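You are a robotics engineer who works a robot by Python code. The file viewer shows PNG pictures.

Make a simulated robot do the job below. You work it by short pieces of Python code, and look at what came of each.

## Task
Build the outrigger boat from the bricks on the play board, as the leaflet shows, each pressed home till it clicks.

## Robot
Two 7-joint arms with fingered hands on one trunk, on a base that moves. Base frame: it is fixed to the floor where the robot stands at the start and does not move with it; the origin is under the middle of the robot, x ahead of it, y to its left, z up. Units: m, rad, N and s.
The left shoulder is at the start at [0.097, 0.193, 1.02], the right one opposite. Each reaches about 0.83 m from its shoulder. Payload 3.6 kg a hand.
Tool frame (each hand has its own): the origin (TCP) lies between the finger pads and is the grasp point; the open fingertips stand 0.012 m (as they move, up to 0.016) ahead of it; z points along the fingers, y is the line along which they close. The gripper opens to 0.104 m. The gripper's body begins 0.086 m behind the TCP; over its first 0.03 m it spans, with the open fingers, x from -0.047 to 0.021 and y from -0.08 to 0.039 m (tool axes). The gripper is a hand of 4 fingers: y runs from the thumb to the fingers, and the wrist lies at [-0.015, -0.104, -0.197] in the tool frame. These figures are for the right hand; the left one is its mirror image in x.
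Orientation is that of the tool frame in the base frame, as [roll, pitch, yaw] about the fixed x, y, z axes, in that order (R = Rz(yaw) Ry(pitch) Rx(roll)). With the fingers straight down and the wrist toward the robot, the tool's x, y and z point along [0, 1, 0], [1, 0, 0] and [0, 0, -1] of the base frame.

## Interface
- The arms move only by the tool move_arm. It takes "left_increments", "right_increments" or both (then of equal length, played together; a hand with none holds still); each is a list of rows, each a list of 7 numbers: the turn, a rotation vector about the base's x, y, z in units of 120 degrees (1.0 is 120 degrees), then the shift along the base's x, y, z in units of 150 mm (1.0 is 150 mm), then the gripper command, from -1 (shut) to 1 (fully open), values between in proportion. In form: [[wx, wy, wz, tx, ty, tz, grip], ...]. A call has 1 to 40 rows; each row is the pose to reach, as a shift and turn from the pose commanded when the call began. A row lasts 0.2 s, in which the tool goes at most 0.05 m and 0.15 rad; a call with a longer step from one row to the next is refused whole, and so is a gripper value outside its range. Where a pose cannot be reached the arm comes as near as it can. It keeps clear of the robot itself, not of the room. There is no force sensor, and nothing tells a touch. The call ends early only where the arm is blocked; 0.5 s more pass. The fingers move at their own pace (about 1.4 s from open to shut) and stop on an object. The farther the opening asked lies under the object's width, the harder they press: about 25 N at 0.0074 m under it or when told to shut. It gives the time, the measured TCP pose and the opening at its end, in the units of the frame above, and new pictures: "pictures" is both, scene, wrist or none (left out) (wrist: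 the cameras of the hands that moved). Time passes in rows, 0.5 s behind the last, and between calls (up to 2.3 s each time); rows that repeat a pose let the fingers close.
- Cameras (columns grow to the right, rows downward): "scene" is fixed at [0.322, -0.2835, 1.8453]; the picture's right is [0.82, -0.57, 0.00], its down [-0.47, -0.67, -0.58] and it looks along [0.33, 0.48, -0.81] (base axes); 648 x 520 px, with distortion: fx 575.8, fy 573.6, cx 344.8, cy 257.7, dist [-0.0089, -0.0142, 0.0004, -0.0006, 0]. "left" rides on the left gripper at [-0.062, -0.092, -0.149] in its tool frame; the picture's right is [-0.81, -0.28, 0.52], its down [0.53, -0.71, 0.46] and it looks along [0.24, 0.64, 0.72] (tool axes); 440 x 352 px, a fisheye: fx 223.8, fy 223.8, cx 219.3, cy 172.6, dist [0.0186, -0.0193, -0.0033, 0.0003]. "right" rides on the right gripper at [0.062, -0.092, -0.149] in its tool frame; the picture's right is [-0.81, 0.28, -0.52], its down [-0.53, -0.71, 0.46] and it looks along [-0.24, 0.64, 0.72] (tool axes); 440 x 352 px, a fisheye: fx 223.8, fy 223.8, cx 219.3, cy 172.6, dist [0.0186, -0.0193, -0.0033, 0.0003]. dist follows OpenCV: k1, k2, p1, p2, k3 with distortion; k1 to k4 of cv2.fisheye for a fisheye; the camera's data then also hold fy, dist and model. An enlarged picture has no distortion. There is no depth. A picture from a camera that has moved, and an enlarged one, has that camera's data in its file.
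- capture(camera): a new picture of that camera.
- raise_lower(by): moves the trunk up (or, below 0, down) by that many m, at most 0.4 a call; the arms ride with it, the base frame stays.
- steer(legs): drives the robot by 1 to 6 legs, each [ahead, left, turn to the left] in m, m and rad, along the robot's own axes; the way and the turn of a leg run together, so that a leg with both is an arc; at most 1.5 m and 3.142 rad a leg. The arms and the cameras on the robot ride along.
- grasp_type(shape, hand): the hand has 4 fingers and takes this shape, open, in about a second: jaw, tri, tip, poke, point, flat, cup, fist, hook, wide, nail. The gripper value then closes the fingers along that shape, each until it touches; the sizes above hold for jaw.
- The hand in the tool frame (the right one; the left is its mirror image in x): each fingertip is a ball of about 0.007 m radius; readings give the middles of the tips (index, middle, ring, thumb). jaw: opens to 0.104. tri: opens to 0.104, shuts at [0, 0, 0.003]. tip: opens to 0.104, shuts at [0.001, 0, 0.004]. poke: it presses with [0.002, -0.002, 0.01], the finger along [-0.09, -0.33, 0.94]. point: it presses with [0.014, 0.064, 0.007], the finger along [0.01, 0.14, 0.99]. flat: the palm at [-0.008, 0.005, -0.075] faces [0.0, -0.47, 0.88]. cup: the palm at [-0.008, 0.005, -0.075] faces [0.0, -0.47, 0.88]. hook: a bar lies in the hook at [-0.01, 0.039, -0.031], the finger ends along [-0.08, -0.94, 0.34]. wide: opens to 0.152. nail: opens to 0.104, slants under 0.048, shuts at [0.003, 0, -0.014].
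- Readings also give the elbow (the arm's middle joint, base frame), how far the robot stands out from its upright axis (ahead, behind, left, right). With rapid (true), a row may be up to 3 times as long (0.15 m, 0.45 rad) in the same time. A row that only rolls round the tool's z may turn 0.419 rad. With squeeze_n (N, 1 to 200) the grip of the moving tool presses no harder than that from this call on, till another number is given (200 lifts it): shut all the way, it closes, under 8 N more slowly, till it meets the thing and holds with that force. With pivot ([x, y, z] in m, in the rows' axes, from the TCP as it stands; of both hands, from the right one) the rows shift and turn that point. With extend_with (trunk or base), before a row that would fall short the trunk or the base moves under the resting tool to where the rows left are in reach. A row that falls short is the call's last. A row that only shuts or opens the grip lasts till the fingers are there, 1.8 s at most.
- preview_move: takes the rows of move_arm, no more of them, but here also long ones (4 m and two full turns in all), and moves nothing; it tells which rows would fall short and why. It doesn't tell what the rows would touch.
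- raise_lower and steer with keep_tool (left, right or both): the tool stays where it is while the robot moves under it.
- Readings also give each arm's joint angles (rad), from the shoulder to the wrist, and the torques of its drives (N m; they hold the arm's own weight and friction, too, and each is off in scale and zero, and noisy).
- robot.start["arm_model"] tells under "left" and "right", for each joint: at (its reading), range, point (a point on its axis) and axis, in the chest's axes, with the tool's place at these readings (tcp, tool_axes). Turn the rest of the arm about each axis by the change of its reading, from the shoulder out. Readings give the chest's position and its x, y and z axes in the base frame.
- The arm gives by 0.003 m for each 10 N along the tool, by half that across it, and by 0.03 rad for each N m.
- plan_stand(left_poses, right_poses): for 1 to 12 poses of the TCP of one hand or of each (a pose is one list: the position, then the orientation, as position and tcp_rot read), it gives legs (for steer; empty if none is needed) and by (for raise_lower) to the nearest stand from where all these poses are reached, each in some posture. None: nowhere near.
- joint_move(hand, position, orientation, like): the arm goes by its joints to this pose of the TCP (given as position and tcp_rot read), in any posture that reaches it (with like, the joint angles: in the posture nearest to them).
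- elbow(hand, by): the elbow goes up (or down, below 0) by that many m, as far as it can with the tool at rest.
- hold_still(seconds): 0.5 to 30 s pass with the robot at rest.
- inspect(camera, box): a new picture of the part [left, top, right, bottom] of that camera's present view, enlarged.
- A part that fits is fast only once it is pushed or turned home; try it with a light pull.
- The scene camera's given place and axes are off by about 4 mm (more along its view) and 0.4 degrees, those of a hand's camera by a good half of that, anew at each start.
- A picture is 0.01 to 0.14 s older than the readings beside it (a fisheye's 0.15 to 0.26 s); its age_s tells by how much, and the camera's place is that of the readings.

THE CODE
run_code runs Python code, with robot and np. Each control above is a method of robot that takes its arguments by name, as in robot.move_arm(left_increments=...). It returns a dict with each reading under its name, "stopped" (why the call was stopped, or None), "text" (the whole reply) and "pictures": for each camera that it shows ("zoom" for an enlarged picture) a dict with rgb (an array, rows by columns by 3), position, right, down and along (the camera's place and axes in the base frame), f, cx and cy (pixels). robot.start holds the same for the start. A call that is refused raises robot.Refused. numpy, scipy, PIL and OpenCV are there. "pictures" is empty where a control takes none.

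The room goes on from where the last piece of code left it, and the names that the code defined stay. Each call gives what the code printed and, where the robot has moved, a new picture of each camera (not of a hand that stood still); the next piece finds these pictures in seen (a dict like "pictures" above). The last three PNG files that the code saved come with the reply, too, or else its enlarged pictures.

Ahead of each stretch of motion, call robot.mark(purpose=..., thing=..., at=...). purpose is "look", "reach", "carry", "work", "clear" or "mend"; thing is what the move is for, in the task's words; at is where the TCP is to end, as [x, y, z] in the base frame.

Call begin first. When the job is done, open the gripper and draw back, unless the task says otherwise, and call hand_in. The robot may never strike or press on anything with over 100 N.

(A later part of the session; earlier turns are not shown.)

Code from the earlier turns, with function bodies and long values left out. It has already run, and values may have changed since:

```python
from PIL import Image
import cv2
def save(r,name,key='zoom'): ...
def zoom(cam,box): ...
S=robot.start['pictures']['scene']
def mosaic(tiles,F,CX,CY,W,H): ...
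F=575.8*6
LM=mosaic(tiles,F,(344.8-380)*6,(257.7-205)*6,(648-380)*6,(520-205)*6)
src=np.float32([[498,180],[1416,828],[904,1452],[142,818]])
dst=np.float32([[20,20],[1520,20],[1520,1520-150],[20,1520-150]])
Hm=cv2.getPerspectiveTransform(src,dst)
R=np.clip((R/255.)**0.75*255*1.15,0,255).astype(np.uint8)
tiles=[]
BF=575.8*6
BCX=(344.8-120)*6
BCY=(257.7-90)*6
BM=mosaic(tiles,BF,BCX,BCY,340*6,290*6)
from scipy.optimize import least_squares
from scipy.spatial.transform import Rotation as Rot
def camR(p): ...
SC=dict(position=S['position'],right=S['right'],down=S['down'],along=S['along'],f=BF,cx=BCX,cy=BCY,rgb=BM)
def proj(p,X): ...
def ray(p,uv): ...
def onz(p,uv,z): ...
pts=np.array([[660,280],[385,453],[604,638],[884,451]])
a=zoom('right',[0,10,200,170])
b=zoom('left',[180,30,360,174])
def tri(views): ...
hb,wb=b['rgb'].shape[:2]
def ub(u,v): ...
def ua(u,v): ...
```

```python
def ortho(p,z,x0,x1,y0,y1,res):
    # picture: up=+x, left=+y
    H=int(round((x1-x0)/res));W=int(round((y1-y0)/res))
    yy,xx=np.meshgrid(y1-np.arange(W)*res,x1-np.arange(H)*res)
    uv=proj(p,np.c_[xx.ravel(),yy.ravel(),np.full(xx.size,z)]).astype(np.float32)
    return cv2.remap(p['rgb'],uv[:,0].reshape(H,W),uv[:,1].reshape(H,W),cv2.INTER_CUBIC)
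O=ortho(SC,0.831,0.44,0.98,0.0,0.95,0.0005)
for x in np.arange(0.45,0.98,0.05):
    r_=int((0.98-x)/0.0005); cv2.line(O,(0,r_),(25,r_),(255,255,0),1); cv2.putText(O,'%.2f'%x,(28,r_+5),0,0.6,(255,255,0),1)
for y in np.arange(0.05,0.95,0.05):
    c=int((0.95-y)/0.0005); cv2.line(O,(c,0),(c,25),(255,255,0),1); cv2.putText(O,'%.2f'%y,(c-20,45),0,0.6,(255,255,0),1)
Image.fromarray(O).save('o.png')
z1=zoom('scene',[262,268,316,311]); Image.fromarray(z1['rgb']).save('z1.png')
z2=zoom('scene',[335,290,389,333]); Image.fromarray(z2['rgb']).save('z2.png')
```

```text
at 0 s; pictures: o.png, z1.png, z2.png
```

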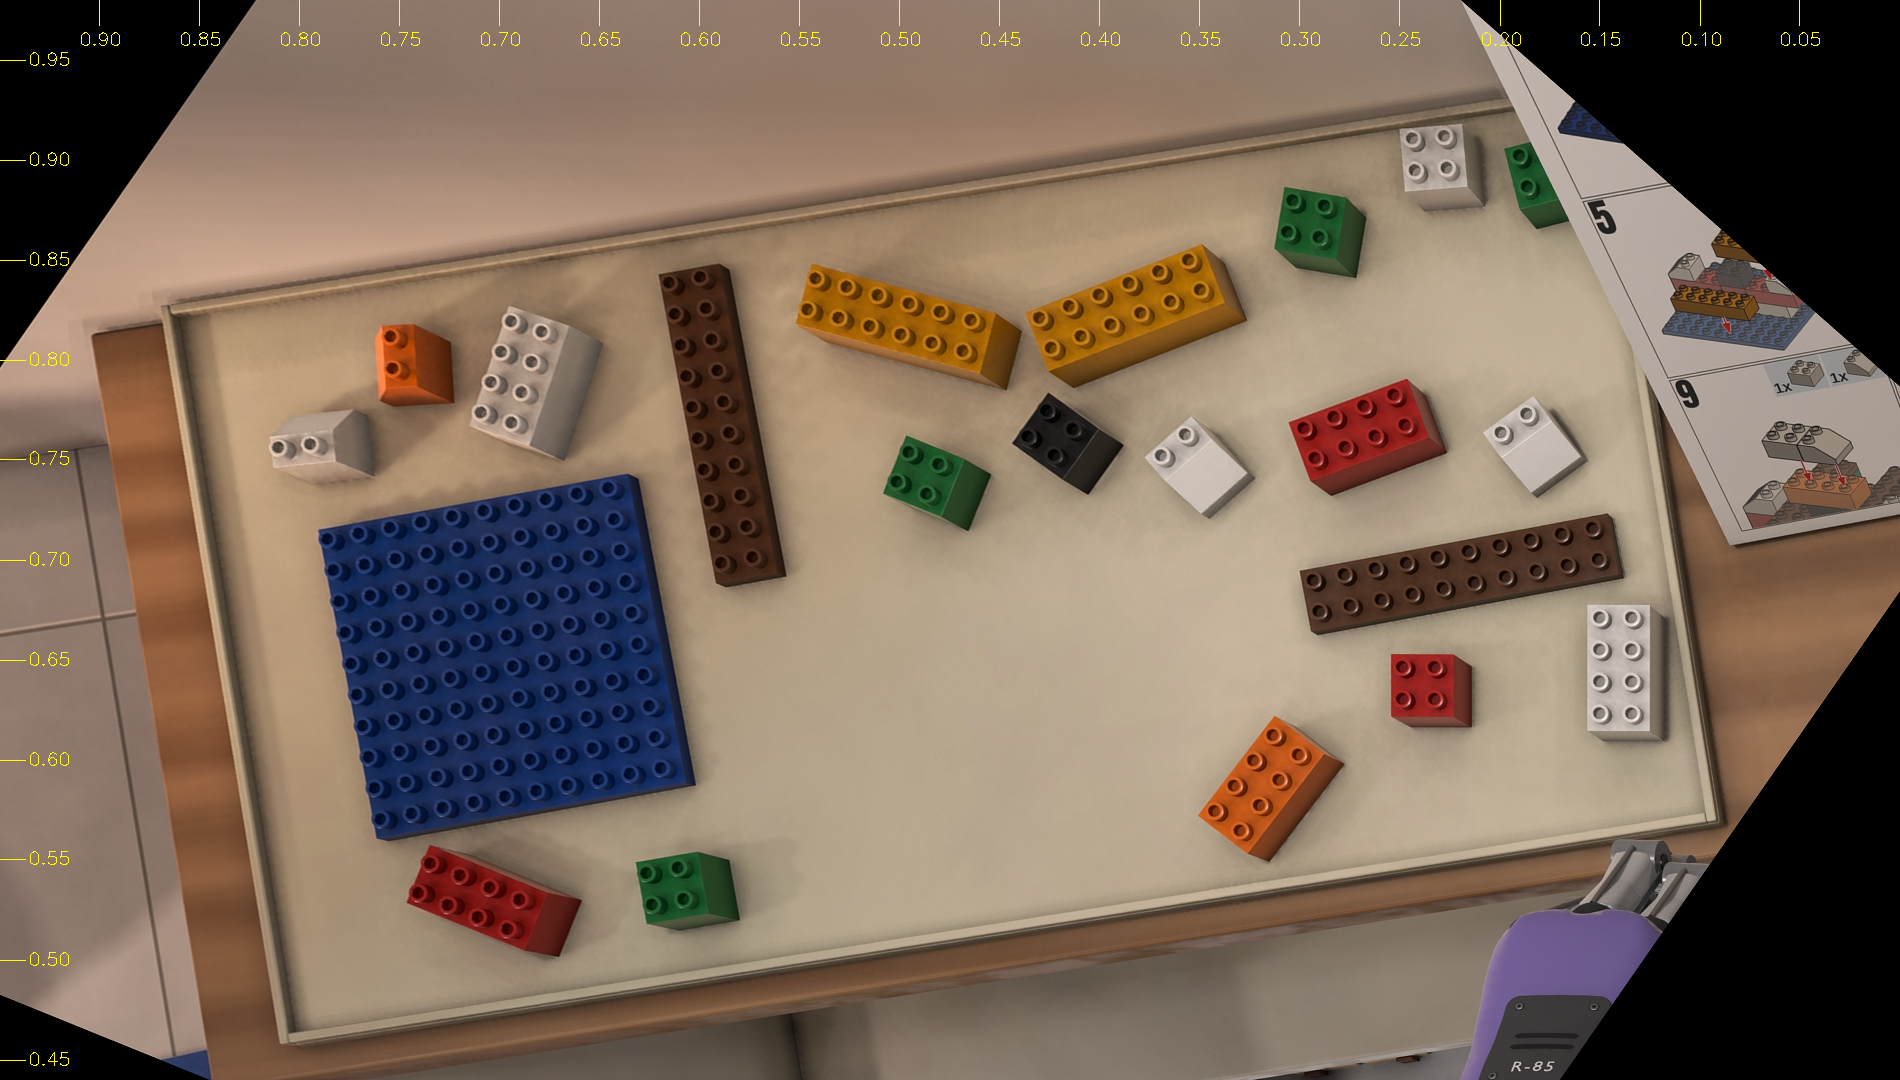

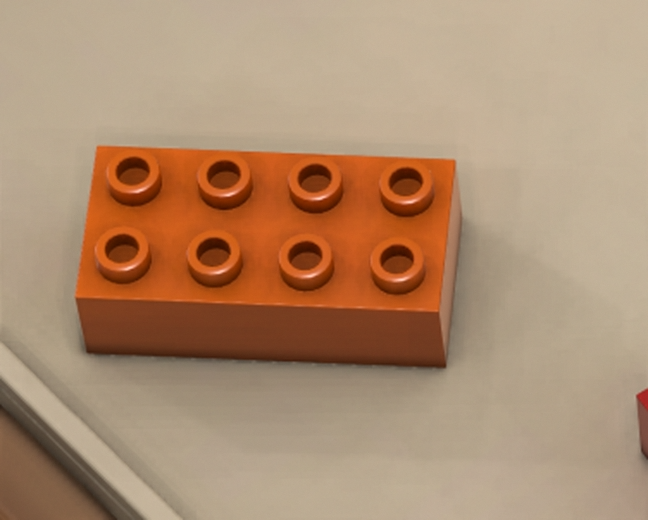

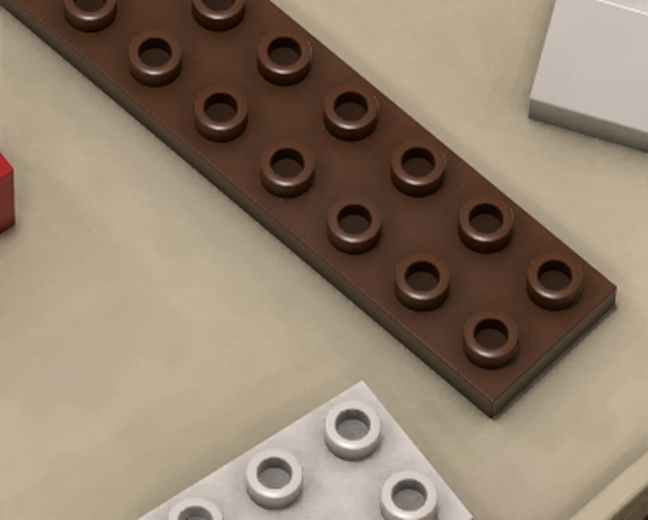

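```python
from scipy.ndimage import map_coordinates, gaussian_filter1d
G=dict(p=0.016,h=0.0192,hp=0.0064,hs=0.0045,ri=0.003,ro=0.0047,gap=0.0001,lip=0.004)
def T_(x,y,z,yaw):
    T=np.eye(4);T[:3,:3]=Rot.from_euler('z',yaw).as_matrix();T[:3,3]=[x,y,z];return T
def TR(R,t):
    T=np.eye(4);T[:3,:3]=R;T[:3,3]=t;return T
def ap(T,X): return np.asarray(X)@T[:3,:3].T+T[:3,3]
def yawof(T): return np.arctan2(T[1,0],T[0,0])
def geom(sp,G=G):
    nx,ny,kind=sp; p=G['p']; h=G['hp'] if kind=='plate' else G['h']
    a=nx*p/2-G['gap']; b=ny*p/2-G['gap']
    prof=[(-a,0),(a,0),(a,h),(-a,h)] if kind!='slope' else [(-a,0),(a,0),(a,G['lip']),(0,h),(-a,h)]
    st=np.array([[(i-(nx-1)/2)*p,(j-(ny-1)/2)*p,h] for i in range(nx if kind!='slope' else 1) for j in range(ny)])
    return np.array(prof),b,st,h
def samples(sp,G=G,ds=0.002):
    prof,b,st,h=geom(sp,G); prof0,b0,_,_=geom(sp,G0)
    P=[];Tn=[];K=[]
    def seg(A,B,L,k):
        A=np.array(A);B=np.array(B); n=max(2,int((L-0.002)/ds)); s=np.linspace(0.0015/L,1-0.0015/L,n)
        P.append(A+(B-A)*s[:,None]);Tn.append(np.tile((B-A)/np.linalg.norm(B-A),(n,1)));K.append(np.full(n,k))
    m=len(prof)
    for i in range(m):
        (x,z),(x2,z2)=prof[i],prof[(i+1)%m]; L=np.linalg.norm(prof0[i]-prof0[(i+1)%m])
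        seg([x,-b,z],[x,b,z],2*b0,1 if i<2 else 0)
        for s in(-b,b): seg([x,s,z],[x2,s,z2],L,1 if i==0 else 0)
    th=np.arange(12)*np.pi/6; c=np.c_[np.cos(th),np.sin(th),0*th]; t=np.c_[-np.sin(th),np.cos(th),0*th]
    for s in st:
        P.append(s+c*G['ri']+[0,0,G['hs']]);Tn.append(t);K.append(np.full(12,2))
        P.append(s+c*G['ro']);Tn.append(t);K.append(np.full(12,3))
    return np.vstack(P),np.vstack(Tn),np.concatenate(K)
G0=dict(G)
def occluded(C,X,bodies,eps=0.00015):
    occ=np.zeros(len(X),bool)
    for sp,T in bodies:
        Ti=np.linalg.inv(T); c=ap(Ti,C); x=ap(Ti,X); d=c-x
        prof,b,st,h=geom(sp)
        # coarse cull
        tt=np.clip(-(x*d).sum(1)/(d*d).sum(1),0,1); near=np.linalg.norm(x+tt[:,None]*d,axis=1)<np.hypot(prof[1,0],b)+0.026
        if not near.any(): continue
        idx=np.where(near)[0]; x=x[idx]; d=d[idx]
        N=[[0,1,0],[0,-1,0]];D=[b,b]
        for i in range(len(prof)):
            e=prof[(i+1)%len(prof)]-prof[i]; n=np.array([e[1],0,-e[0]]);n/=np.linalg.norm(n);N.append(n);D.append(n[0]*prof[i,0]+n[2]*prof[i,1])
        N=np.array(N,float);D=np.array(D)-eps
        den=d@N.T; num=D-x@N.T; den=np.where(np.abs(den)<1e-12,1e-12,den); t=num/den
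        t0=np.maximum(np.where(den<0,t,-1e9).max(1),0); t1=np.minimum(np.where(den>0,t,1e9).min(1),1)
        o=t1>t0
        dz=np.where(np.abs(d[:,2])<1e-9,1e-9,d[:,2]); ta=(h-eps-x[:,2])/dz; tb=(h+G['hs']-eps-x[:,2])/dz
        lo=np.maximum(np.minimum(ta,tb),0); hi=np.minimum(np.maximum(ta,tb),1)
        rel=x[:,None,:2]-st[None,:,:2]; dd=d[:,None,:2]
        tc=np.clip(-(rel*dd).sum(2)/(dd*dd).sum(2),lo[:,None],np.maximum(hi,lo)[:,None])
        o|=((np.linalg.norm(rel+tc[...,None]*dd,axis=2)<G['ro']-eps).any(1))&(hi>lo)
        occ[idx]|=o
    return occ
def prep(p):
    if 'img' not in p: p['img']=cv2.GaussianBlur(np.sqrt(p['rgb'].astype(np.float32)/255),(0,0),0.7)
    return p['img']
def measure(p,sp,T,bodies,Rmm,kinds=(0,1,2),thr=0.006,maskfn=None):
    P,Tn,K=samples(sp); X=ap(T,P)
    uv=proj(p,X); H,W=p['rgb'].shape[:2]
    dist=np.linalg.norm(T[:3,3]-p['position']); ppm=p['f']/dist/1000; R=max(2.0,Rmm*ppm)
    ok=np.isin(K,kinds)&(uv[:,0]>R+2)&(uv[:,1]>R+2)&(uv[:,0]<W-R-3)&(uv[:,1]<H-R-3)&(((X-p['position'])@p['along'])>0.02)
    idx=np.where(ok)[0]
    if len(idx): idx=idx[~occluded(p['position'],X[idx],bodies)]
    if len(idx) and maskfn is not None: idx=idx[~maskfn(p,X[idx],uv[idx])]
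    if len(idx)==0: return dict(idx=idx,q=np.zeros((0,2)),n=np.zeros((0,2)),w=np.zeros(0),ppm=ppm)
    uv=uv[idx]; t=proj(p,ap(T,P[idx]+Tn[idx]*1e-4))-uv; t/=np.linalg.norm(t,axis=1)[:,None]; n=np.c_[-t[:,1],t[:,0]]
    s=np.arange(-R-1,R+1.01,0.25); img=prep(p); prof=0
    al=np.where(K[idx]>=2,0.25,0.7)*ppm
    for o in(-1,-.5,0,.5,1):
        q=uv[:,None,:]+n[:,None,:]*s[None,:,None]+(t*al[:,None]*o)[:,None,:]
        prof=prof+cv2.remap(img,q[...,0].astype(np.float32),q[...,1].astype(np.float32),cv2.INTER_CUBIC)/5
    g=np.linalg.norm(gaussian_filter1d(prof,2.0,axis=1,order=1,mode='nearest'),axis=2)*4
    pk=np.zeros_like(g,bool); pk[:,1:-1]=(g[:,1:-1]>=g[:,:-2])&(g[:,1:-1]>g[:,2:]); pk&=(np.abs(s)<=R)[None]
    sc=np.where(pk,g*np.exp(-0.5*(s/(0.7*R))**2)[None],0); j=np.clip(sc.argmax(1),1,len(s)-2); ar=np.arange(len(j))
    gm,g0,gp=g[ar,j-1],g[ar,j],g[ar,j+1]; off=s[j]+0.25*0.5*(gm-gp)/np.minimum(gm-2*g0+gp,-1e-9)
    good=(sc[ar,j]>0)&(g0>thr)
    return dict(idx=idx[good],q=(uv+n*off[:,None])[good],n=n[good],w=np.clip(g0[good]/0.025,0.25,1),ppm=ppm)
def resid(p,P,T,m): 
    if len(m['idx'])==0: return np.zeros(0)
    return ((proj(p,ap(T,P[m['idx']]))-m['q'])*m['n']).sum(1)
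def draw(p,items,bodies,scale=1,crop=None,img=None):
    im=(p['rgb'] if img is None else img)
    o=np.zeros(2)
    if crop is not None:
        crop=[max(0,int(c)) for c in crop]; im=im[crop[1]:crop[3],crop[0]:crop[2]]; o=np.array(crop[:2])
    im=cv2.resize(im,None,fx=scale,fy=scale,interpolation=cv2.INTER_CUBIC)
    for sp,T in items:
        P,Tn,K=samples(sp); X=ap(T,P); X=X[~occluded(p['position'],X,bodies)]
        for u in (proj(p,X)-o+.5)*scale-.5:
            if abs(u).max()<1e4: cv2.circle(im,(int(u[0]*16),int(u[1]*16)),14,(0,255,255),-1,cv2.LINE_AA,4)
    return im
def o2w(c,r,z):
    X=np.array([0.98-r*0.0005,0.95-c*0.0005,0.831]); d=X-SC['position']; return SC['position']+d*(z-SC['position'][2])/d[2]
ZT=0.8075
# name: spec, ortho px of two studs and their stud indices (i,j)
init={'plate':((10,10,'plate'),(380,820),(0,9),(608,488),(9,0)),
'w4a':((4,2,'brick'),(481,412),(0,1),(541,331),(3,0)),
'w4b':((4,2,'brick'),(1600,714),(0,1),(1633,618),(3,0)),
'r4a':((4,2,'brick'),(508,929),(0,1),(430,863),(3,0)),
'r4b':((4,2,'brick'),(1406,426),(0,1),(1306,429),(3,0)),
'r2':((2,2,'brick'),(1403,699),(0,1),(1435,667),(1,0)),
'k2':((2,2,'brick'),(1029,437),(0,1),(1073,429),(1,0)),
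'y6a':((6,2,'brick'),(963,351),(0,1),(816,278),(5,0)),
'y6b':((6,2,'brick'),(1200,290),(0,1),(1040,318),(5,0)),
'g_a':((2,2,'brick'),(653,905),(0,1),(678,868),(1,0)),
'g_b':((2,2,'brick'),(897,483),(0,1),(939,465),(1,0)),
'g_c':((2,2,'brick'),(1288,233),(0,1),(1324,206),(1,0)),
'g_d':((2,2,'brick'),(1528,187),(0,1),(1520,156),(1,1)),
'w2':((2,2,'brick'),(1415,171),(0,1),(1444,136),(1,0)),
'o4':((4,2,'brick'),(1215,811),(0,1),(1299,755),(3,0)),
'b_a':((10,2,'plate'),(722,563),(0,1),(700,277),(9,0)),
'b_b':((10,2,'plate'),(1599,560),(0,1),(1314,580),(9,0)),
'sA':((2,2,'slope'),(278,447),(0,1),(310,444),(0,0)),
'sB':((2,2,'slope'),(1186,434),(0,1),(1162,456),(0,0)),
'sC':((2,2,'slope'),(1527,413),(0,1),(1502,433),(0,0)),
'sO':((2,2,'slope'),(396,369),(0,1),(393,337),(0,0))}
SP={};W={}
for k,(sp,p1,i1,p2,i2) in init.items():
    z=ZT+(G['hp'] if sp[2]=='plate' else G['h'])+G['hs']
    A,B=o2w(*p1,z),o2w(*p2,z)
    l=lambda i:np.array([(i[0]-(sp[0]-1)/2)*0.016,(i[1]-(sp[1]-1)/2)*0.016,0])
    a_,b_=l(i1),l(i2); yaw=np.arctan2(*(B-A)[1::-1])-np.arctan2(*(b_-a_)[1::-1])
    c=(A+B)/2-Rot.from_euler('z',yaw).apply((a_+b_)/2)
    SP[k]=sp;W[k]=T_(c[0],c[1],ZT,yaw); print(k,c[:2].round(4),round(np.degrees(yawof(W[k])),1),round(np.linalg.norm(B-A)/np.linalg.norm(b_-a_),3))
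def allb(): return [(SP[k],W[k]) for k in W]
Image.fromarray(draw(SC,allb(),allb(),1,crop=[280,170,2040,1620])).save('o.png')
```

```text
plate [0.6571 0.7153] 10.5 1.001
w4a [0.7942 0.6943] -18.1 0.996
w4b [0.6469 0.1417] -0.5 1.003
r4a [0.532  0.7153] 68.2 1.01
r4b [0.7662 0.2719] 110.2 0.988
r2 [0.6384 0.2404] -0.0 1.0
k2 [0.7634 0.4244] -34.7 0.988
y6a [0.8227 0.5051] 74.9 1.006
y6b [0.8279 0.3899] 111.2 0.995
g_a [0.5367 0.6171] 11.0 0.987
g_b [0.7429 0.4908] -21.8 1.01
g_c [0.8701 0.2969] -8.1 0.994
g_d [0.8961 0.1802] 14.5 1.0
w2 [0.9031 0.2351] 5.4 1.004
o4 [0.5884 0.3214] -37.9 0.997
b_a [0.7756 0.6054] 10.7 1.002
b_b [0.6996 0.228 ] 100.4 0.998
sA [0.7651 0.8035] 5.4 1.004
sB [0.7515 0.3575] -137.5 1.017
sC [0.7622 0.1877] -141.3 1.0
sO [0.8027 0.7605] 95.4 1.004
at 0 s; pictures: o.png
```

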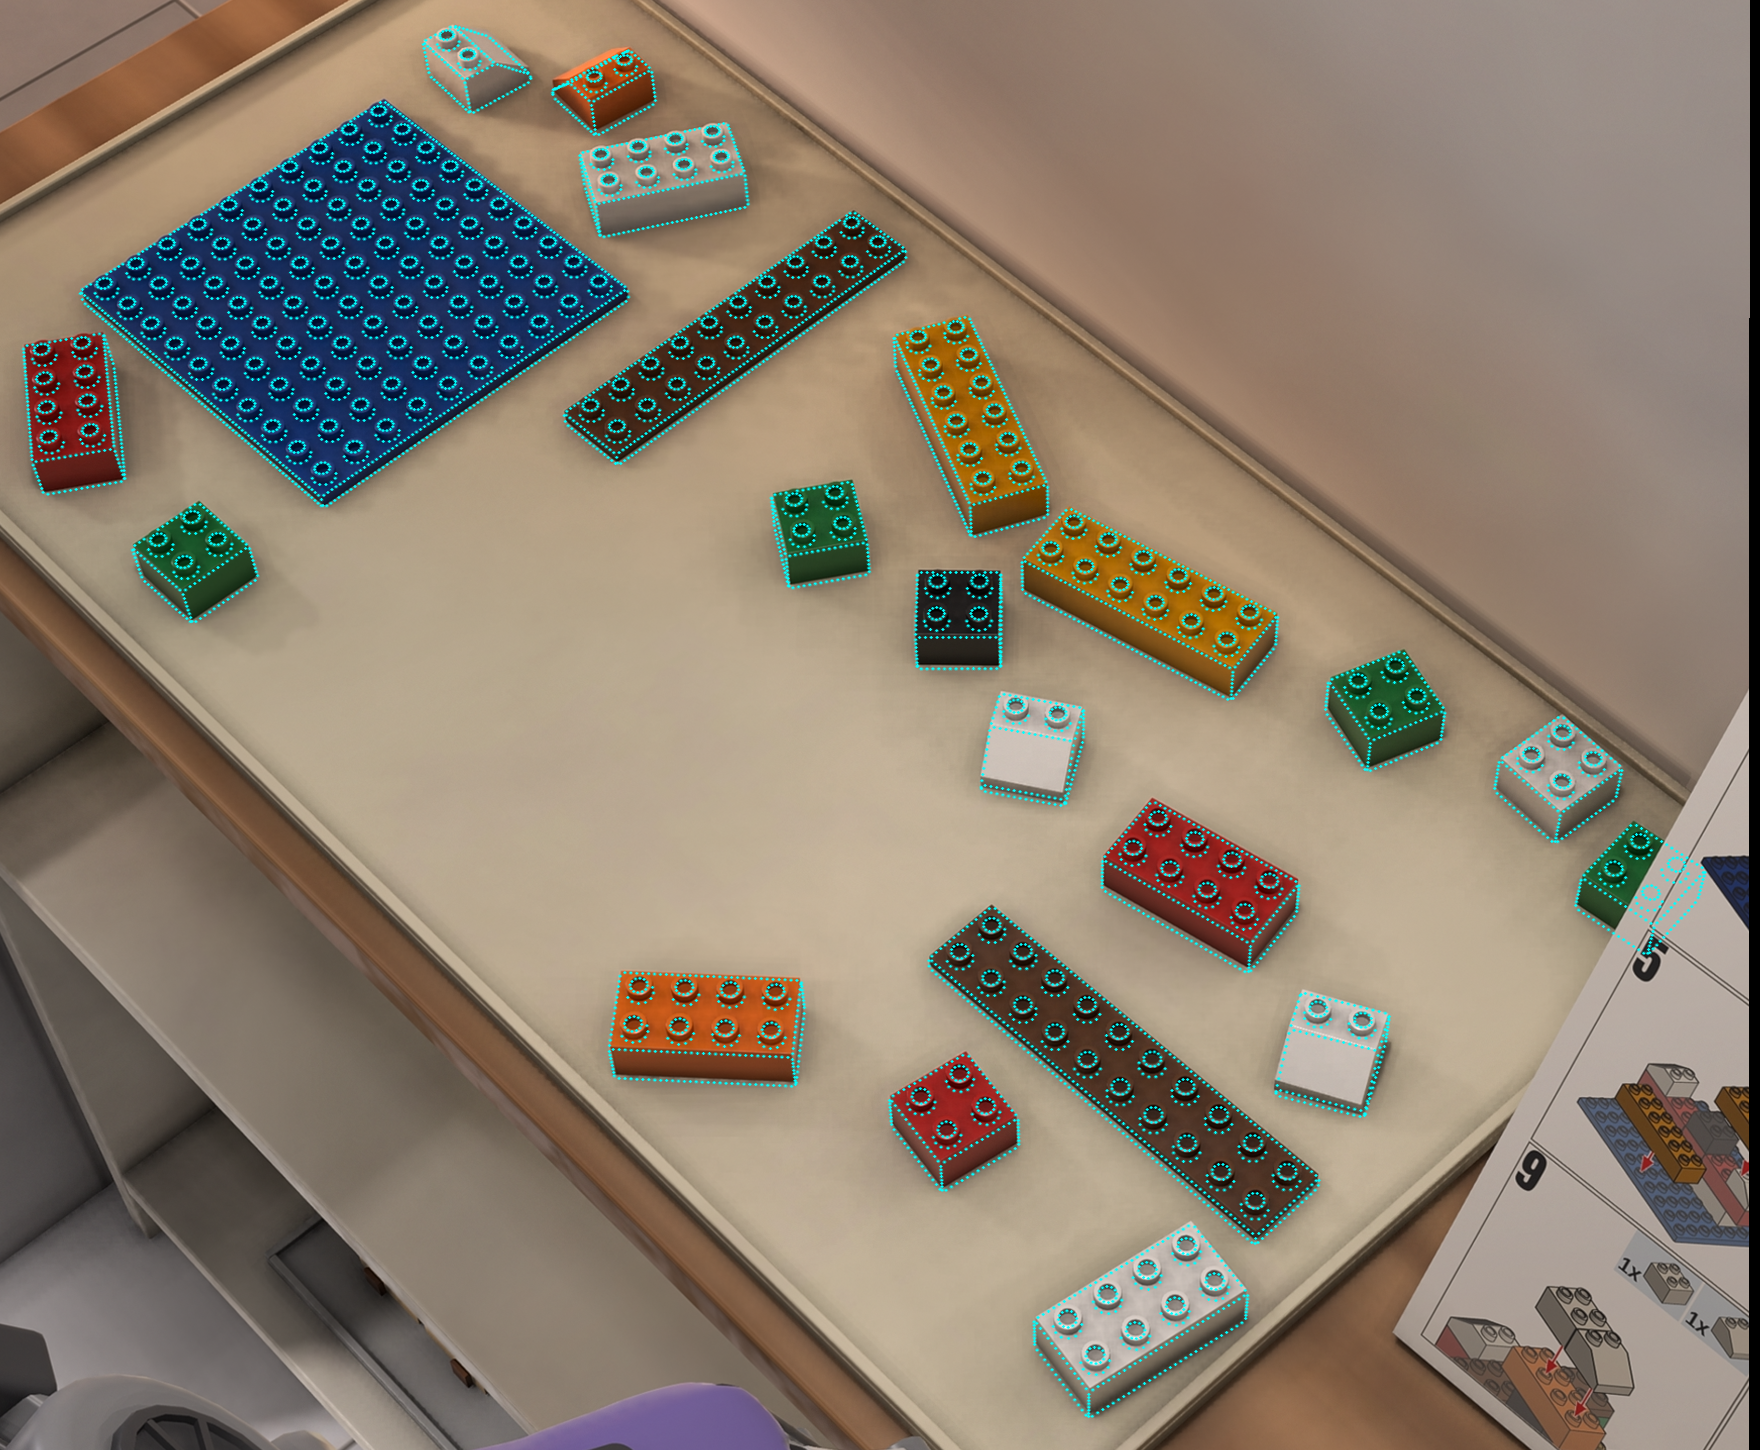

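```python
import time
ST=robot.start
def tcpT(r,h): return TR(Rot.from_euler('xyz',r[h+'_tcp_rot']).as_matrix(),r[h+'_position'])
def rawproj(p,X):
    c=(np.atleast_2d(X)-p['position'])@camR(p); x=c[:,0]/c[:,2];y=c[:,1]/c[:,2]; d=p['dist']
    if p['model']=='radial':
        r2=x*x+y*y;k=1+d[0]*r2+d[1]*r2*r2
        return np.c_[p['f']*(x*k+2*d[2]*x*y+d[3]*(r2+2*x*x))+p['cx'],p['fy']*(y*k+d[2]*(r2+2*y*y)+2*d[3]*x*y)+p['cy']]
    r=np.hypot(c[:,0],c[:,1]);t=np.arctan2(r,c[:,2]);td=t*(1+d[0]*t**2+d[1]*t**4+d[2]*t**6+d[3]*t**8)
    return np.c_[p['f']*td*c[:,0]/r+p['cx'],p['fy']*td*c[:,1]/r+p['cy']]
def zoomon(cam,raw,X,half):
    u=rawproj(raw,X)[0]; H,W_=raw['rgb'].shape[:2]
    hx,hy=(half,half*0.8) if cam=='scene' else (half,half)
    x0=np.clip(u[0]-hx,0,W_-2*hx);y0=np.clip(u[1]-hy,0,H-2*hy)
    p=zoom(cam,[x0,y0,x0+2*hx,y0+2*hy]); p['cam']=cam; return p
V0=[]
for k in W:
    V0.append((zoomon('scene',S,W[k][:3,3]+[0,0,.01],54),k))
def fixcam(p,dl):
    R=camR(p); q=dict(p); R2=R@Rot.from_rotvec(dl[3:6]).as_matrix()
    q['position']=p['position']+R@dl[:3]; q['right'],q['down'],q['along']=R2.T
    return q
names=[k for k in W]
gk=['h','hp','hs','ri','gap','lip']
dS=np.zeros(6); 
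for p,k in V0: prep(p)
for it,Rmm in enumerate([1.5,1.0,0.8,0.7]):
    ms=[measure(fixcam(p,dS),SP[k],W[k],allb(),Rmm) for p,k in V0]
    def unpack(x):
        g=dict(G); g.update({n:x[i]*1e-3 for i,n in enumerate(gk)})
        d=np.r_[0,0,0,x[6:8]*1e-3,0]; zt=x[8]*1e-3
        return g,d,zt,{k:T_(x[9+3*i]*1e-3,x[10+3*i]*1e-3,zt,x[11+3*i]*1e-2) for i,k in enumerate(names)}
    x0=np.r_[[G[n]*1e3 for n in gk],dS[3:5]*1e3,ZT*1e3,np.concatenate([[W[k][0,3]*1e3,W[k][1,3]*1e3,yawof(W[k])*100] for k in names])]
    def f(x):
        g,d,zt,w=unpack(x); Ps={sp:samples(sp,g)[0] for sp in set(SP.values())}
        return np.concatenate([resid(fixcam(p,d),Ps[SP[k]],w[k],m)*m['w'] for (p,k),m in zip(V0,ms)])
    t=time.time(); sol=least_squares(f,x0,loss='cauchy',f_scale=0.4,max_nfev=12,diff_step=None)
    g,dS,ZT,W=unpack(sol.x); G.update(g)
    print(it,time.time()-t,np.median(abs(sol.fun)),len(sol.fun),{k:round(v*1e3,2) for k,v in G.items()},np.degrees(dS[3:]).round(3),ZT)
```

```text
0 8.574058055877686 0.35021228847251135 6171 {'p': 16.0, 'h': np.float64(18.54), 'hp': np.float64(5.96), 'hs': np.float64(4.39), 'ri': np.float64(2.72), 'ro': 4.7, 'gap': np.float64(0.25), 'lip': np.float64(3.85)} [-0.048 -0.002  0.   ] 0.8075025219049041
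1 11.226555347442627 0.1298763124106017 6153 {'p': 16.0, 'h': np.float64(18.71), 'hp': np.float64(5.8), 'hs': np.float64(4.3), 'ri': np.float64(2.84), 'ro': 4.7, 'gap': np.float64(0.29), 'lip': np.float64(3.13)} [-0.379 -0.082  0.   ] 0.8014857686580048
2 11.313616037368774 0.1318436568346879 6161 {'p': 16.0, 'h': np.float64(18.71), 'hp': np.float64(5.8), 'hs': np.float64(4.31), 'ri': np.float64(2.86), 'ro': 4.7, 'gap': np.float64(0.29), 'lip': np.float64(3.84)} [-0.367 -0.092  0.   ] 0.8016630285204451
3 6.251413583755493 0.1322440914090898 6159 {'p': 16.0, 'h': np.float64(18.71), 'hp': np.float64(5.8), 'hs': np.float64(4.31), 'ri': np.float64(2.86), 'ro': 4.7, 'gap': np.float64(0.29), 'lip': np.float64(3.87)} [-0.367 -0.092  0.   ] 0.8016779839363455
at 0 s; pictures: 061_zoom.png, 062_zoom.png, 063_zoom.png
```

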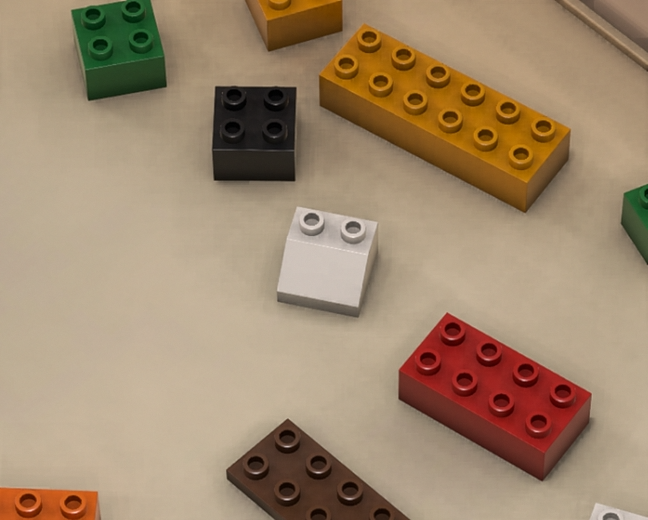

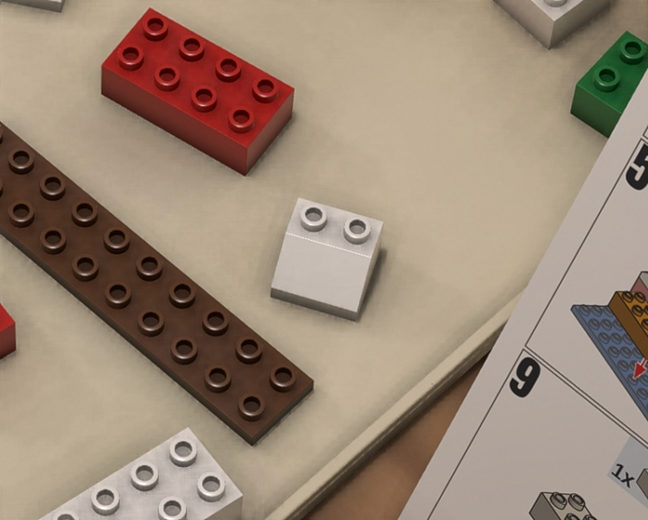

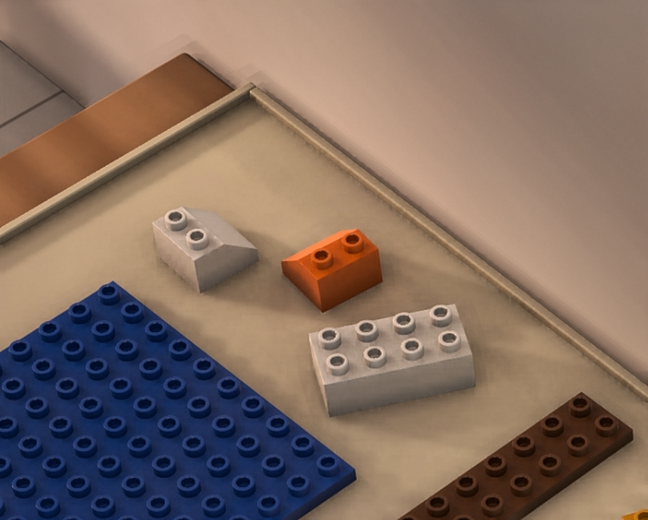

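```python
SCc=fixcam(SC,dS)
LC=fixcam(dict(SC,f=F,cx=(344.8-380)*6,cy=(257.7-205)*6),dS)
print('leaflet bottom',onz(LC,[[113,815],[1210,1738]],ZT-0.004))
def rawray(p,uv):
    x=(uv[0]-p['cx'])/p['f'];y=(uv[1]-p['cy'])/p['fy'];td=np.hypot(x,y);t=td;d=p['dist']
    for _ in range(20): t=td/(1+d[0]*t**2+d[1]*t**4+d[2]*t**6+d[3]*t**8)
    r=np.tan(t); return [x/td*r*p['f']+p['cx'],y/td*r*p['f']+p['cy']]
Rr=ST['pictures']['right']; Lr=ST['pictures']['left']
print('leaflet TL',tri([(LC,(523,76)),(Rr,rawray(Rr,(236,32)))]))
print('leaflet BL',tri([(LC,(113,815)),(Rr,rawray(Rr,(175,139)))]))
rim=onz(SCc,[[80,495],[803,73],[1960,968],[1315,1712]],ZT+0.007); print('rim',rim)
tab=onz(SCc,[[738,42],[0,463],[1265,1735]],ZT-0.004); print('table',tab)
psi=np.arctan2(*(rim[1]-rim[2])[1::-1])-np.pi/2; print(np.degrees(psi))
A_=np.array([np.cos(psi),np.sin(psi),0]);B_=np.array([-np.sin(psi),np.cos(psi),0])
ab=lambda X:np.c_[np.atleast_2d(X)@A_,np.atleast_2d(X)@B_].round(4)
print(ab(rim),ab(tab),ab(onz(LC,[[113,815]],ZT-0.004)),ab(tri([(LC,(523,76)),(Rr,rawray(Rr,(236,32)))])[0]))
for k in W: print(k,ab(W[k][:3,3])[0],round(np.degrees(yawof(W[k])-psi),1))
r=robot.capture(camera='scene')
z=zoom('scene',[0,150,400,520]); Image.fromarray(z['rgb']).resize((1296,1040),Image.BICUBIC).save('z1.png')
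z=zoom('scene',[70,180,170,280]); Image.fromarray(z['rgb']).save('z2.png')
```

```text
leaflet bottom [[ 0.71306566  0.0906624   0.79767798]
 [ 0.79087425 -0.32186216  0.79767798]]
leaflet TL (array([0.8549391 , 0.11278511, 1.06738525]), [np.float64(0.0011052936932472003), np.float64(0.0011052936932471195)])
leaflet BL (array([0.70480808, 0.08214541, 0.81602009]), [np.float64(0.0021595138572042516), np.float64(0.002159513857204211)])
rim [[0.45572115 0.82172994 0.80867798]
 [0.827833   0.87986854 0.80867798]
 [0.93126638 0.20014393 0.80867798]
 [0.56947577 0.0940775  0.80867798]]
table [[0.81930132 0.92816641 0.79767798]
 [0.43698818 0.86965724 0.79767798]
 [0.55436602 0.10075916 0.79767798]]
8.652296596153747
[[0.5742 0.7438]
 [0.9508 0.7453]
 [0.9508 0.0578]
 [0.5771 0.0073]] [[0.9496 0.7943]
 [0.5628 0.794 ]
 [0.5632 0.0162]] [[ 0.7186 -0.0176]] [[ 0.8622 -0.0171]]
plate [0.7517 0.6055] 1.8
w4a [0.8832 0.5636] -27.0
w4b [0.657  0.0412] -8.8
r4a [0.6278 0.625 ] 59.3
r4b [0.7944 0.1522] 101.7
r2 [0.663 0.14 ] -8.8
k2 [0.8136 0.3028] -44.1
y6a [0.8837 0.3731] 66.5
y6b [0.8723 0.2586] 102.8
g_a [0.6183 0.5276] 1.1
g_b [0.8037 0.3713] -30.6
g_c [0.9006 0.1604] -18.2
g_d [0.9088 0.0414] 5.6
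w2 [0.9238 0.0942] -3.8
o4 [0.6255 0.2277] -46.2
b_a [0.8522 0.4794] 1.7
b_b [0.7217 0.1186] 92.0
sA [0.8709 0.676 ] -2.5
sB [0.7919 0.2388] -147.4
sC [0.7772 0.0694] -152.4
sO [0.9024 0.629 ] 84.6
at 0 s; pictures: z1.png, z2.png
```

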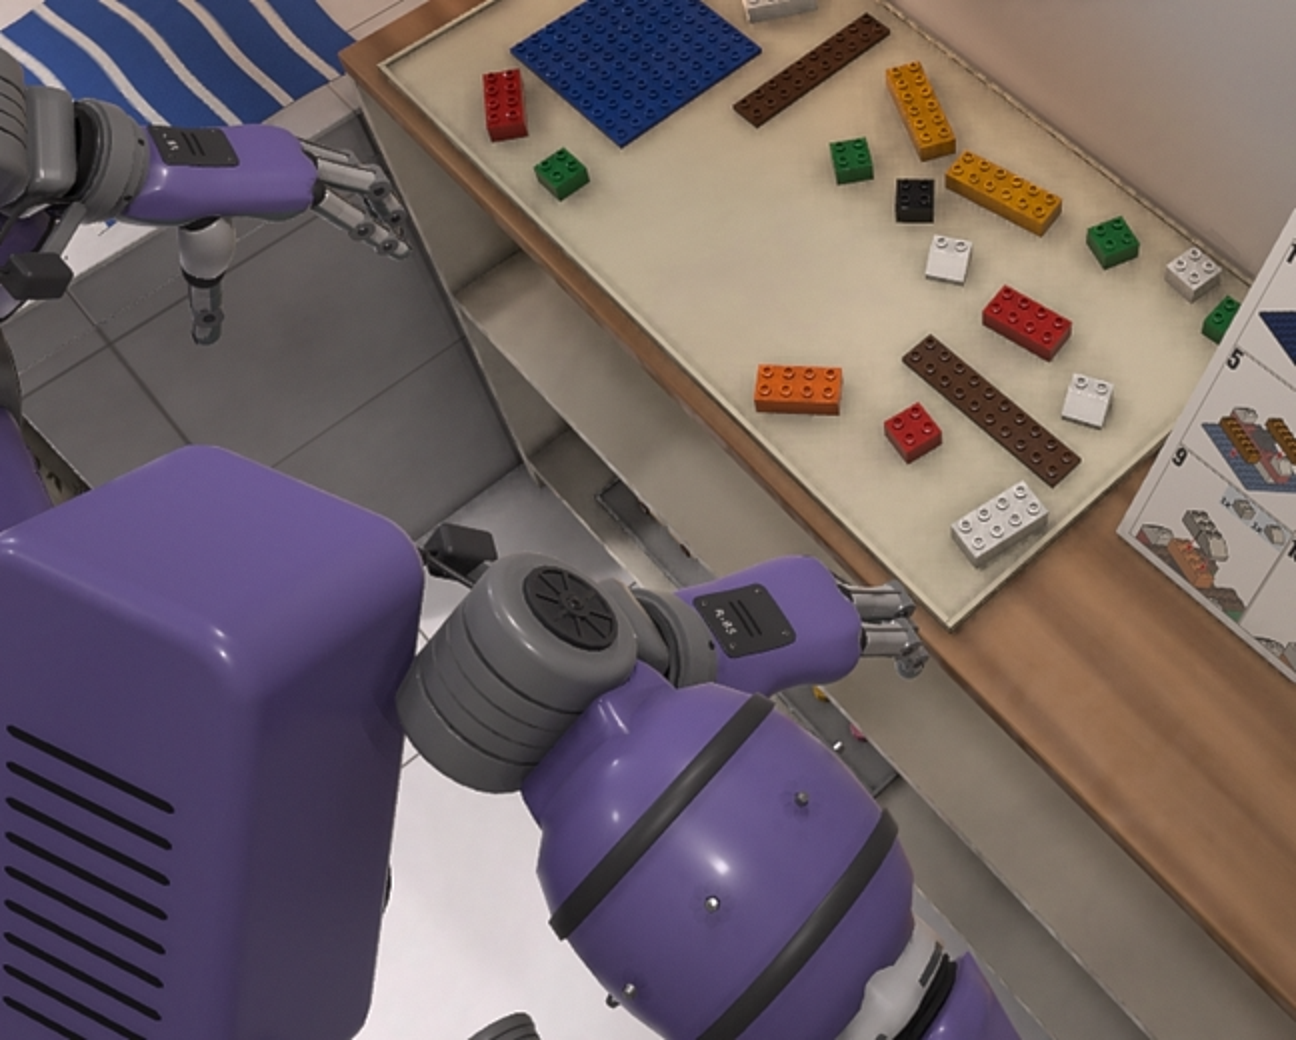

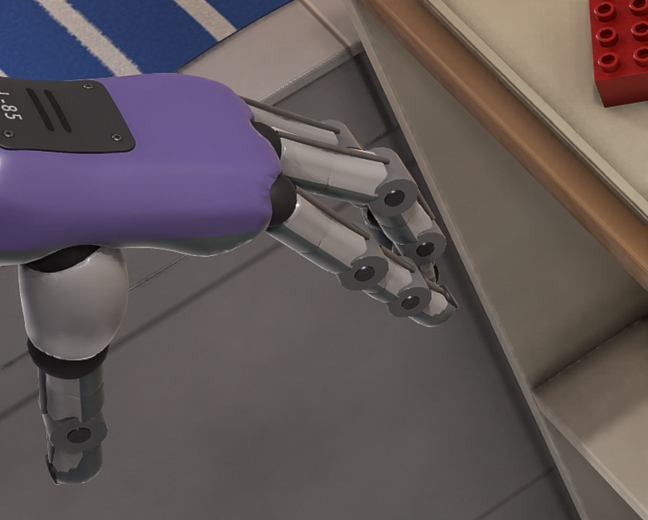

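```python
print(ab(onz(SCc,[[517,0],[650,105]],0.0)))
z=zoom('scene',[100,0,300,160]); Image.fromarray(z['rgb']).save('z1.png'); zw=fixcam(z,dS)
zs=zoom('scene',[520,125,620,215]); zs=fixcam(zs,dS)
zr=zoom('right',[265,0,335,60]); print(zr['rgb'].shape)
Image.fromarray(zs['rgb']).save('z2.png'); Image.fromarray(zr['rgb']).save('z3.png')
```

```text
[[1.3634 1.8162]
 [1.3648 1.637 ]]
(440, 440, 3)
at 0 s; pictures: z1.png, z2.png, z3.png
```

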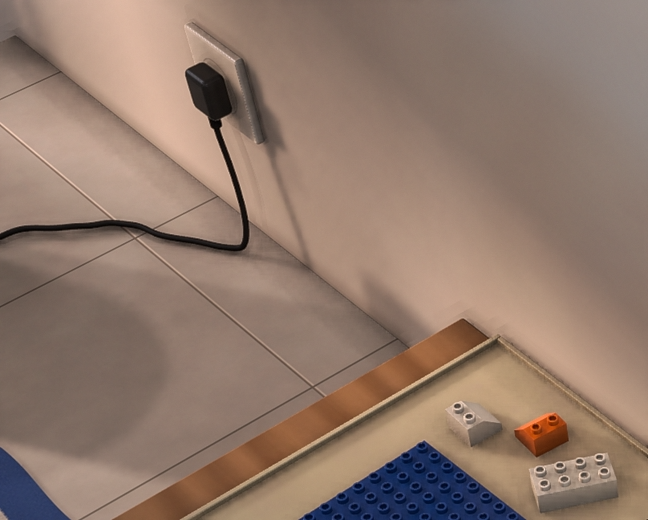

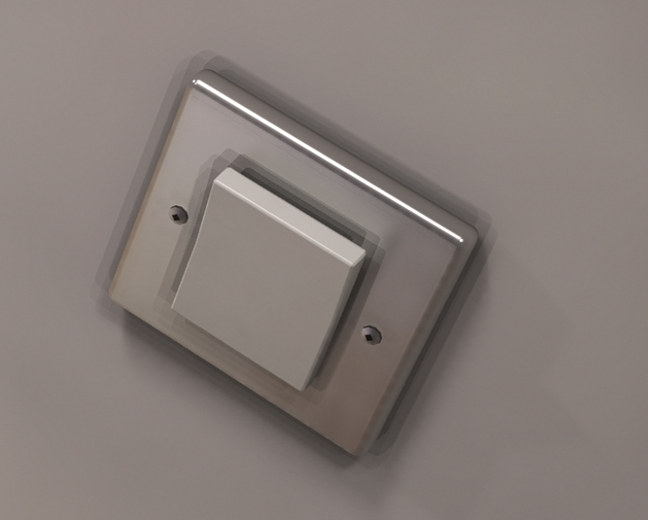

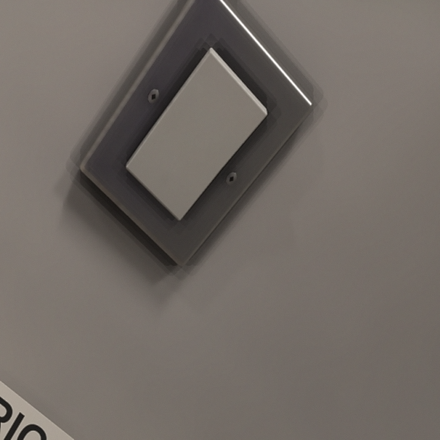

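```python
for s,r_ in [((178,214),(153,96)),((371,335),(231,178))]:
    X,e=tri([(zs,s),(zr,r_)]); print(X,ab(X),e)
print(ab(onz(zw,[[62,72],[218,196],[398,338]],0.0)))
AM=ST['arm_model']
def chestT(r): return TR(np.array(r['chest axes']).T,r['chest position'])
def rotm(a,t):
    K=np.array([[0,-a[2],a[1]],[a[2],0,-a[0]],[-a[1],a[0],0]]);return np.eye(3)+np.sin(t)*K+(1-np.cos(t))*K@K
ARM={}
for h in('left','right'):
    m=AM[h]; ax=np.array(m['axis']);ax/=np.linalg.norm(ax,axis=1)[:,None]
    U,_,Vt=np.linalg.svd(np.array(m['tool_axes']).T)
    ARM[h]=dict(at=np.array(m['at']),lo=np.array(m['range'])[:,0],hi=np.array(m['range'])[:,1],pt=np.array(m['point']),ax=ax,T0=TR(U@Vt,m['tcp']))
def fk(h,q,full=False):
    m=ARM[h];R=np.eye(3);t=np.zeros(3);P=[];Ax=[]
    for i in range(7):
        P.append(R@m['pt'][i]+t);Ax.append(R@m['ax'][i])
        Ri=rotm(m['ax'][i],q[i]-m['at'][i]); t=R@(m['pt'][i]-Ri@m['pt'][i])+t; R=R@Ri
    T=TR(R,t)@m['T0']
    return (T,np.array(P),np.array(Ax)) if full else T
def ik(h,Tc,q0,n=60,center=0.15):
    m=ARM[h];q=np.array(q0,float);mid=(m['lo']+m['hi'])/2;half=(m['hi']-m['lo'])/2
    for it in range(n):
        T,P,Ax=fk(h,q,True); e=np.r_[Tc[:3,3]-T[:3,3],0.2*Rot.from_matrix(Tc[:3,:3]@T[:3,:3].T).as_rotvec()]
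        J=np.vstack([np.cross(Ax,T[:3,3]-P).T,0.2*Ax.T]); Ji=J.T@np.linalg.inv(J@J.T+1e-4*np.eye(6))
        u=(q-mid)/half; dq=Ji@e+(np.eye(7)-Ji@J)@(-center*u**5*half)*(it<n-8)
        q=np.clip(q+dq*min(1,0.3/max(abs(dq).max(),1e-9)),m['lo'],m['hi'])
    return q,np.linalg.norm(e),min((q-m['lo']).min(),(m['hi']-q).min())
for h in ARM:
    print(chestT(ST)@fk(h,ST[h+'_joint angles']))
    T,P,Ax=fk(h,ARM[h]['at'],True); print(ap(chestT(ST),P).round(3)); print(ap(np.linalg.inv(T),P[4:]).round(3))
def toolT(pos,cy,roll=0,pitch=0):
    # cy: base yaw of the closing direction (thumb->fingers)
    y=np.array([np.cos(cy),np.sin(cy),0]);z=np.array([0,0,-1.]);R=np.c_[np.cross(y,z),y,z]
    return TR(R@Rot.from_rotvec([0,roll,0]).as_matrix()@Rot.from_rotvec([pitch,0,0]).as_matrix(),pos)
def pose6(T): return [float(v) for v in np.r_[T[:3,3],Rot.from_matrix(T[:3,:3]).as_euler('xyz')]]
zg=ZT+0.014
LP=[pose6(toolT(np.r_[W['plate'][:2,3],zg+.02],psi)),pose6(toolT(np.r_[W['plate'][:2,3],zg+.12],psi)),pose6(toolT(np.r_[W['g_d'][:2,3],zg],psi-1.5)),pose6(toolT(np.r_[W['w2'][:2,3],zg],psi-1.6)),pose6(toolT(np.r_[W['r4a'][:2,3],zg],psi-0.54)),pose6(toolT(np.r_[W['sO'][:2,3],zg],psi)),pose6(toolT(np.r_[W['w4b'][:2,3],zg],psi-1.7))]
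print(robot.plan_stand(left_poses=LP))
```

```text
[0.94360301 0.06304302 1.19487303] [[ 0.9423 -0.0796]] [np.float64(0.0009781008152389434), np.float64(0.0009781008152387454)]
[0.95286271 0.00259583 1.19503897] [[ 0.9424 -0.1408]] [np.float64(0.0007117097883231296), np.float64(0.0007117097883230872)]
[[1.3578 2.6397]
 [1.3603 2.1623]
 [1.3642 1.6826]]
[[ 1.75601854e-06  9.99999998e-01 -5.03868842e-04  3.12237803e-01]
 [ 9.99999459e-01 -1.23167091e-06  1.04064122e-03  4.03935669e-01]
 [ 1.04064059e-03 -5.03870397e-04 -9.99999457e-01  1.06798375e+00]
 [ 0.00000000e+00  0.00000000e+00  0.00000000e+00  1.00000000e+00]]
[[0.095 0.125 1.019]
 [0.095 0.193 1.019]
 [0.09  0.286 1.01 ]
 [0.09  0.506 1.016]
 [0.131 0.496 1.103]
 [0.208 0.419 1.265]
 [0.241 0.419 1.221]]
[[ 0.092 -0.182 -0.035]
 [ 0.015 -0.105 -0.197]
 [ 0.015 -0.071 -0.153]]
[[-4.12494578e-04  9.99999990e-01  3.15238462e-04  4.18459178e-01]
 [ 9.99999465e-01  4.12793345e-04 -9.48437170e-04  1.85586547e-02]
 [-9.48567289e-04  3.14847068e-04 -9.99999626e-01  1.07267547e+00]
 [ 0.00000000e+00  0.00000000e+00  0.00000000e+00  1.00000000e+00]]
[[ 0.095 -0.124  1.019]
 [ 0.095 -0.192  1.019]
 [ 0.177 -0.22   1.057]
 [ 0.368 -0.258  1.159]
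 [ 0.367 -0.174  1.206]
 [ 0.314  0.003  1.27 ]
 [ 0.347  0.003  1.226]]
[[-0.192 -0.051 -0.133]
 [-0.015 -0.104 -0.197]
 [-0.015 -0.071 -0.153]]
{'stopped': None, 'text': 'legs: [[0.225, 0.3, 0.0], [0.0, 0.0, -0.524]]\nby: -0.1', 'legs': [[0.225, 0.3, 0.0], [0.0, 0.0, -0.524]], 'by': -0.1, 'pictures': {}}
at 0 s; pictures: scene
```

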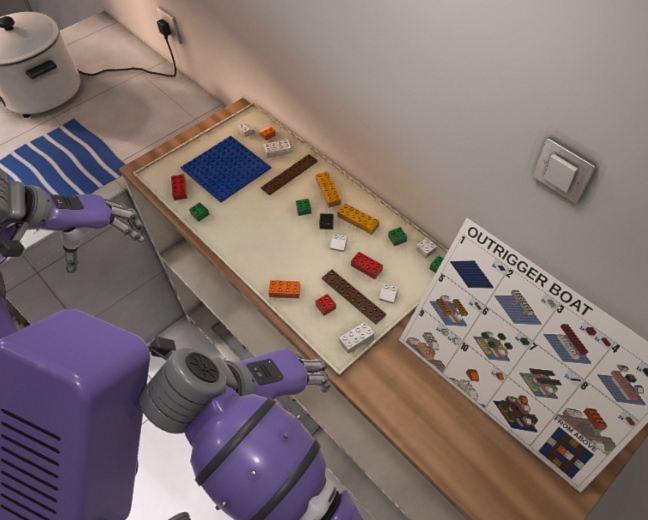

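```python
zl=zoom('left',[160,120,240,200]); Image.fromarray(zl['rgb']).resize((880,880),Image.BICUBIC).save('z1.png')
zl2=zoom('left',[140,150,290,300]); Image.fromarray(zl2['rgb']).resize((880,880),Image.BICUBIC).save('z2.png')
zh=fixcam(zoom('scene',[45,190,155,278]),dS)
im=cv2.resize(zh['rgb'],None,fx=2,fy=2,interpolation=cv2.INTER_CUBIC)
TL=tcpT(ST,'left')
for u in proj(zh,ap(TL,ST['left_fingertips'])): cv2.circle(im,(int(u[0]*2),int(u[1]*2)),3,(255,0,0),-1)
Image.fromarray(im).save('z3.png')
```

```text
at 0 s; pictures: z1.png, z2.png, z3.png
```

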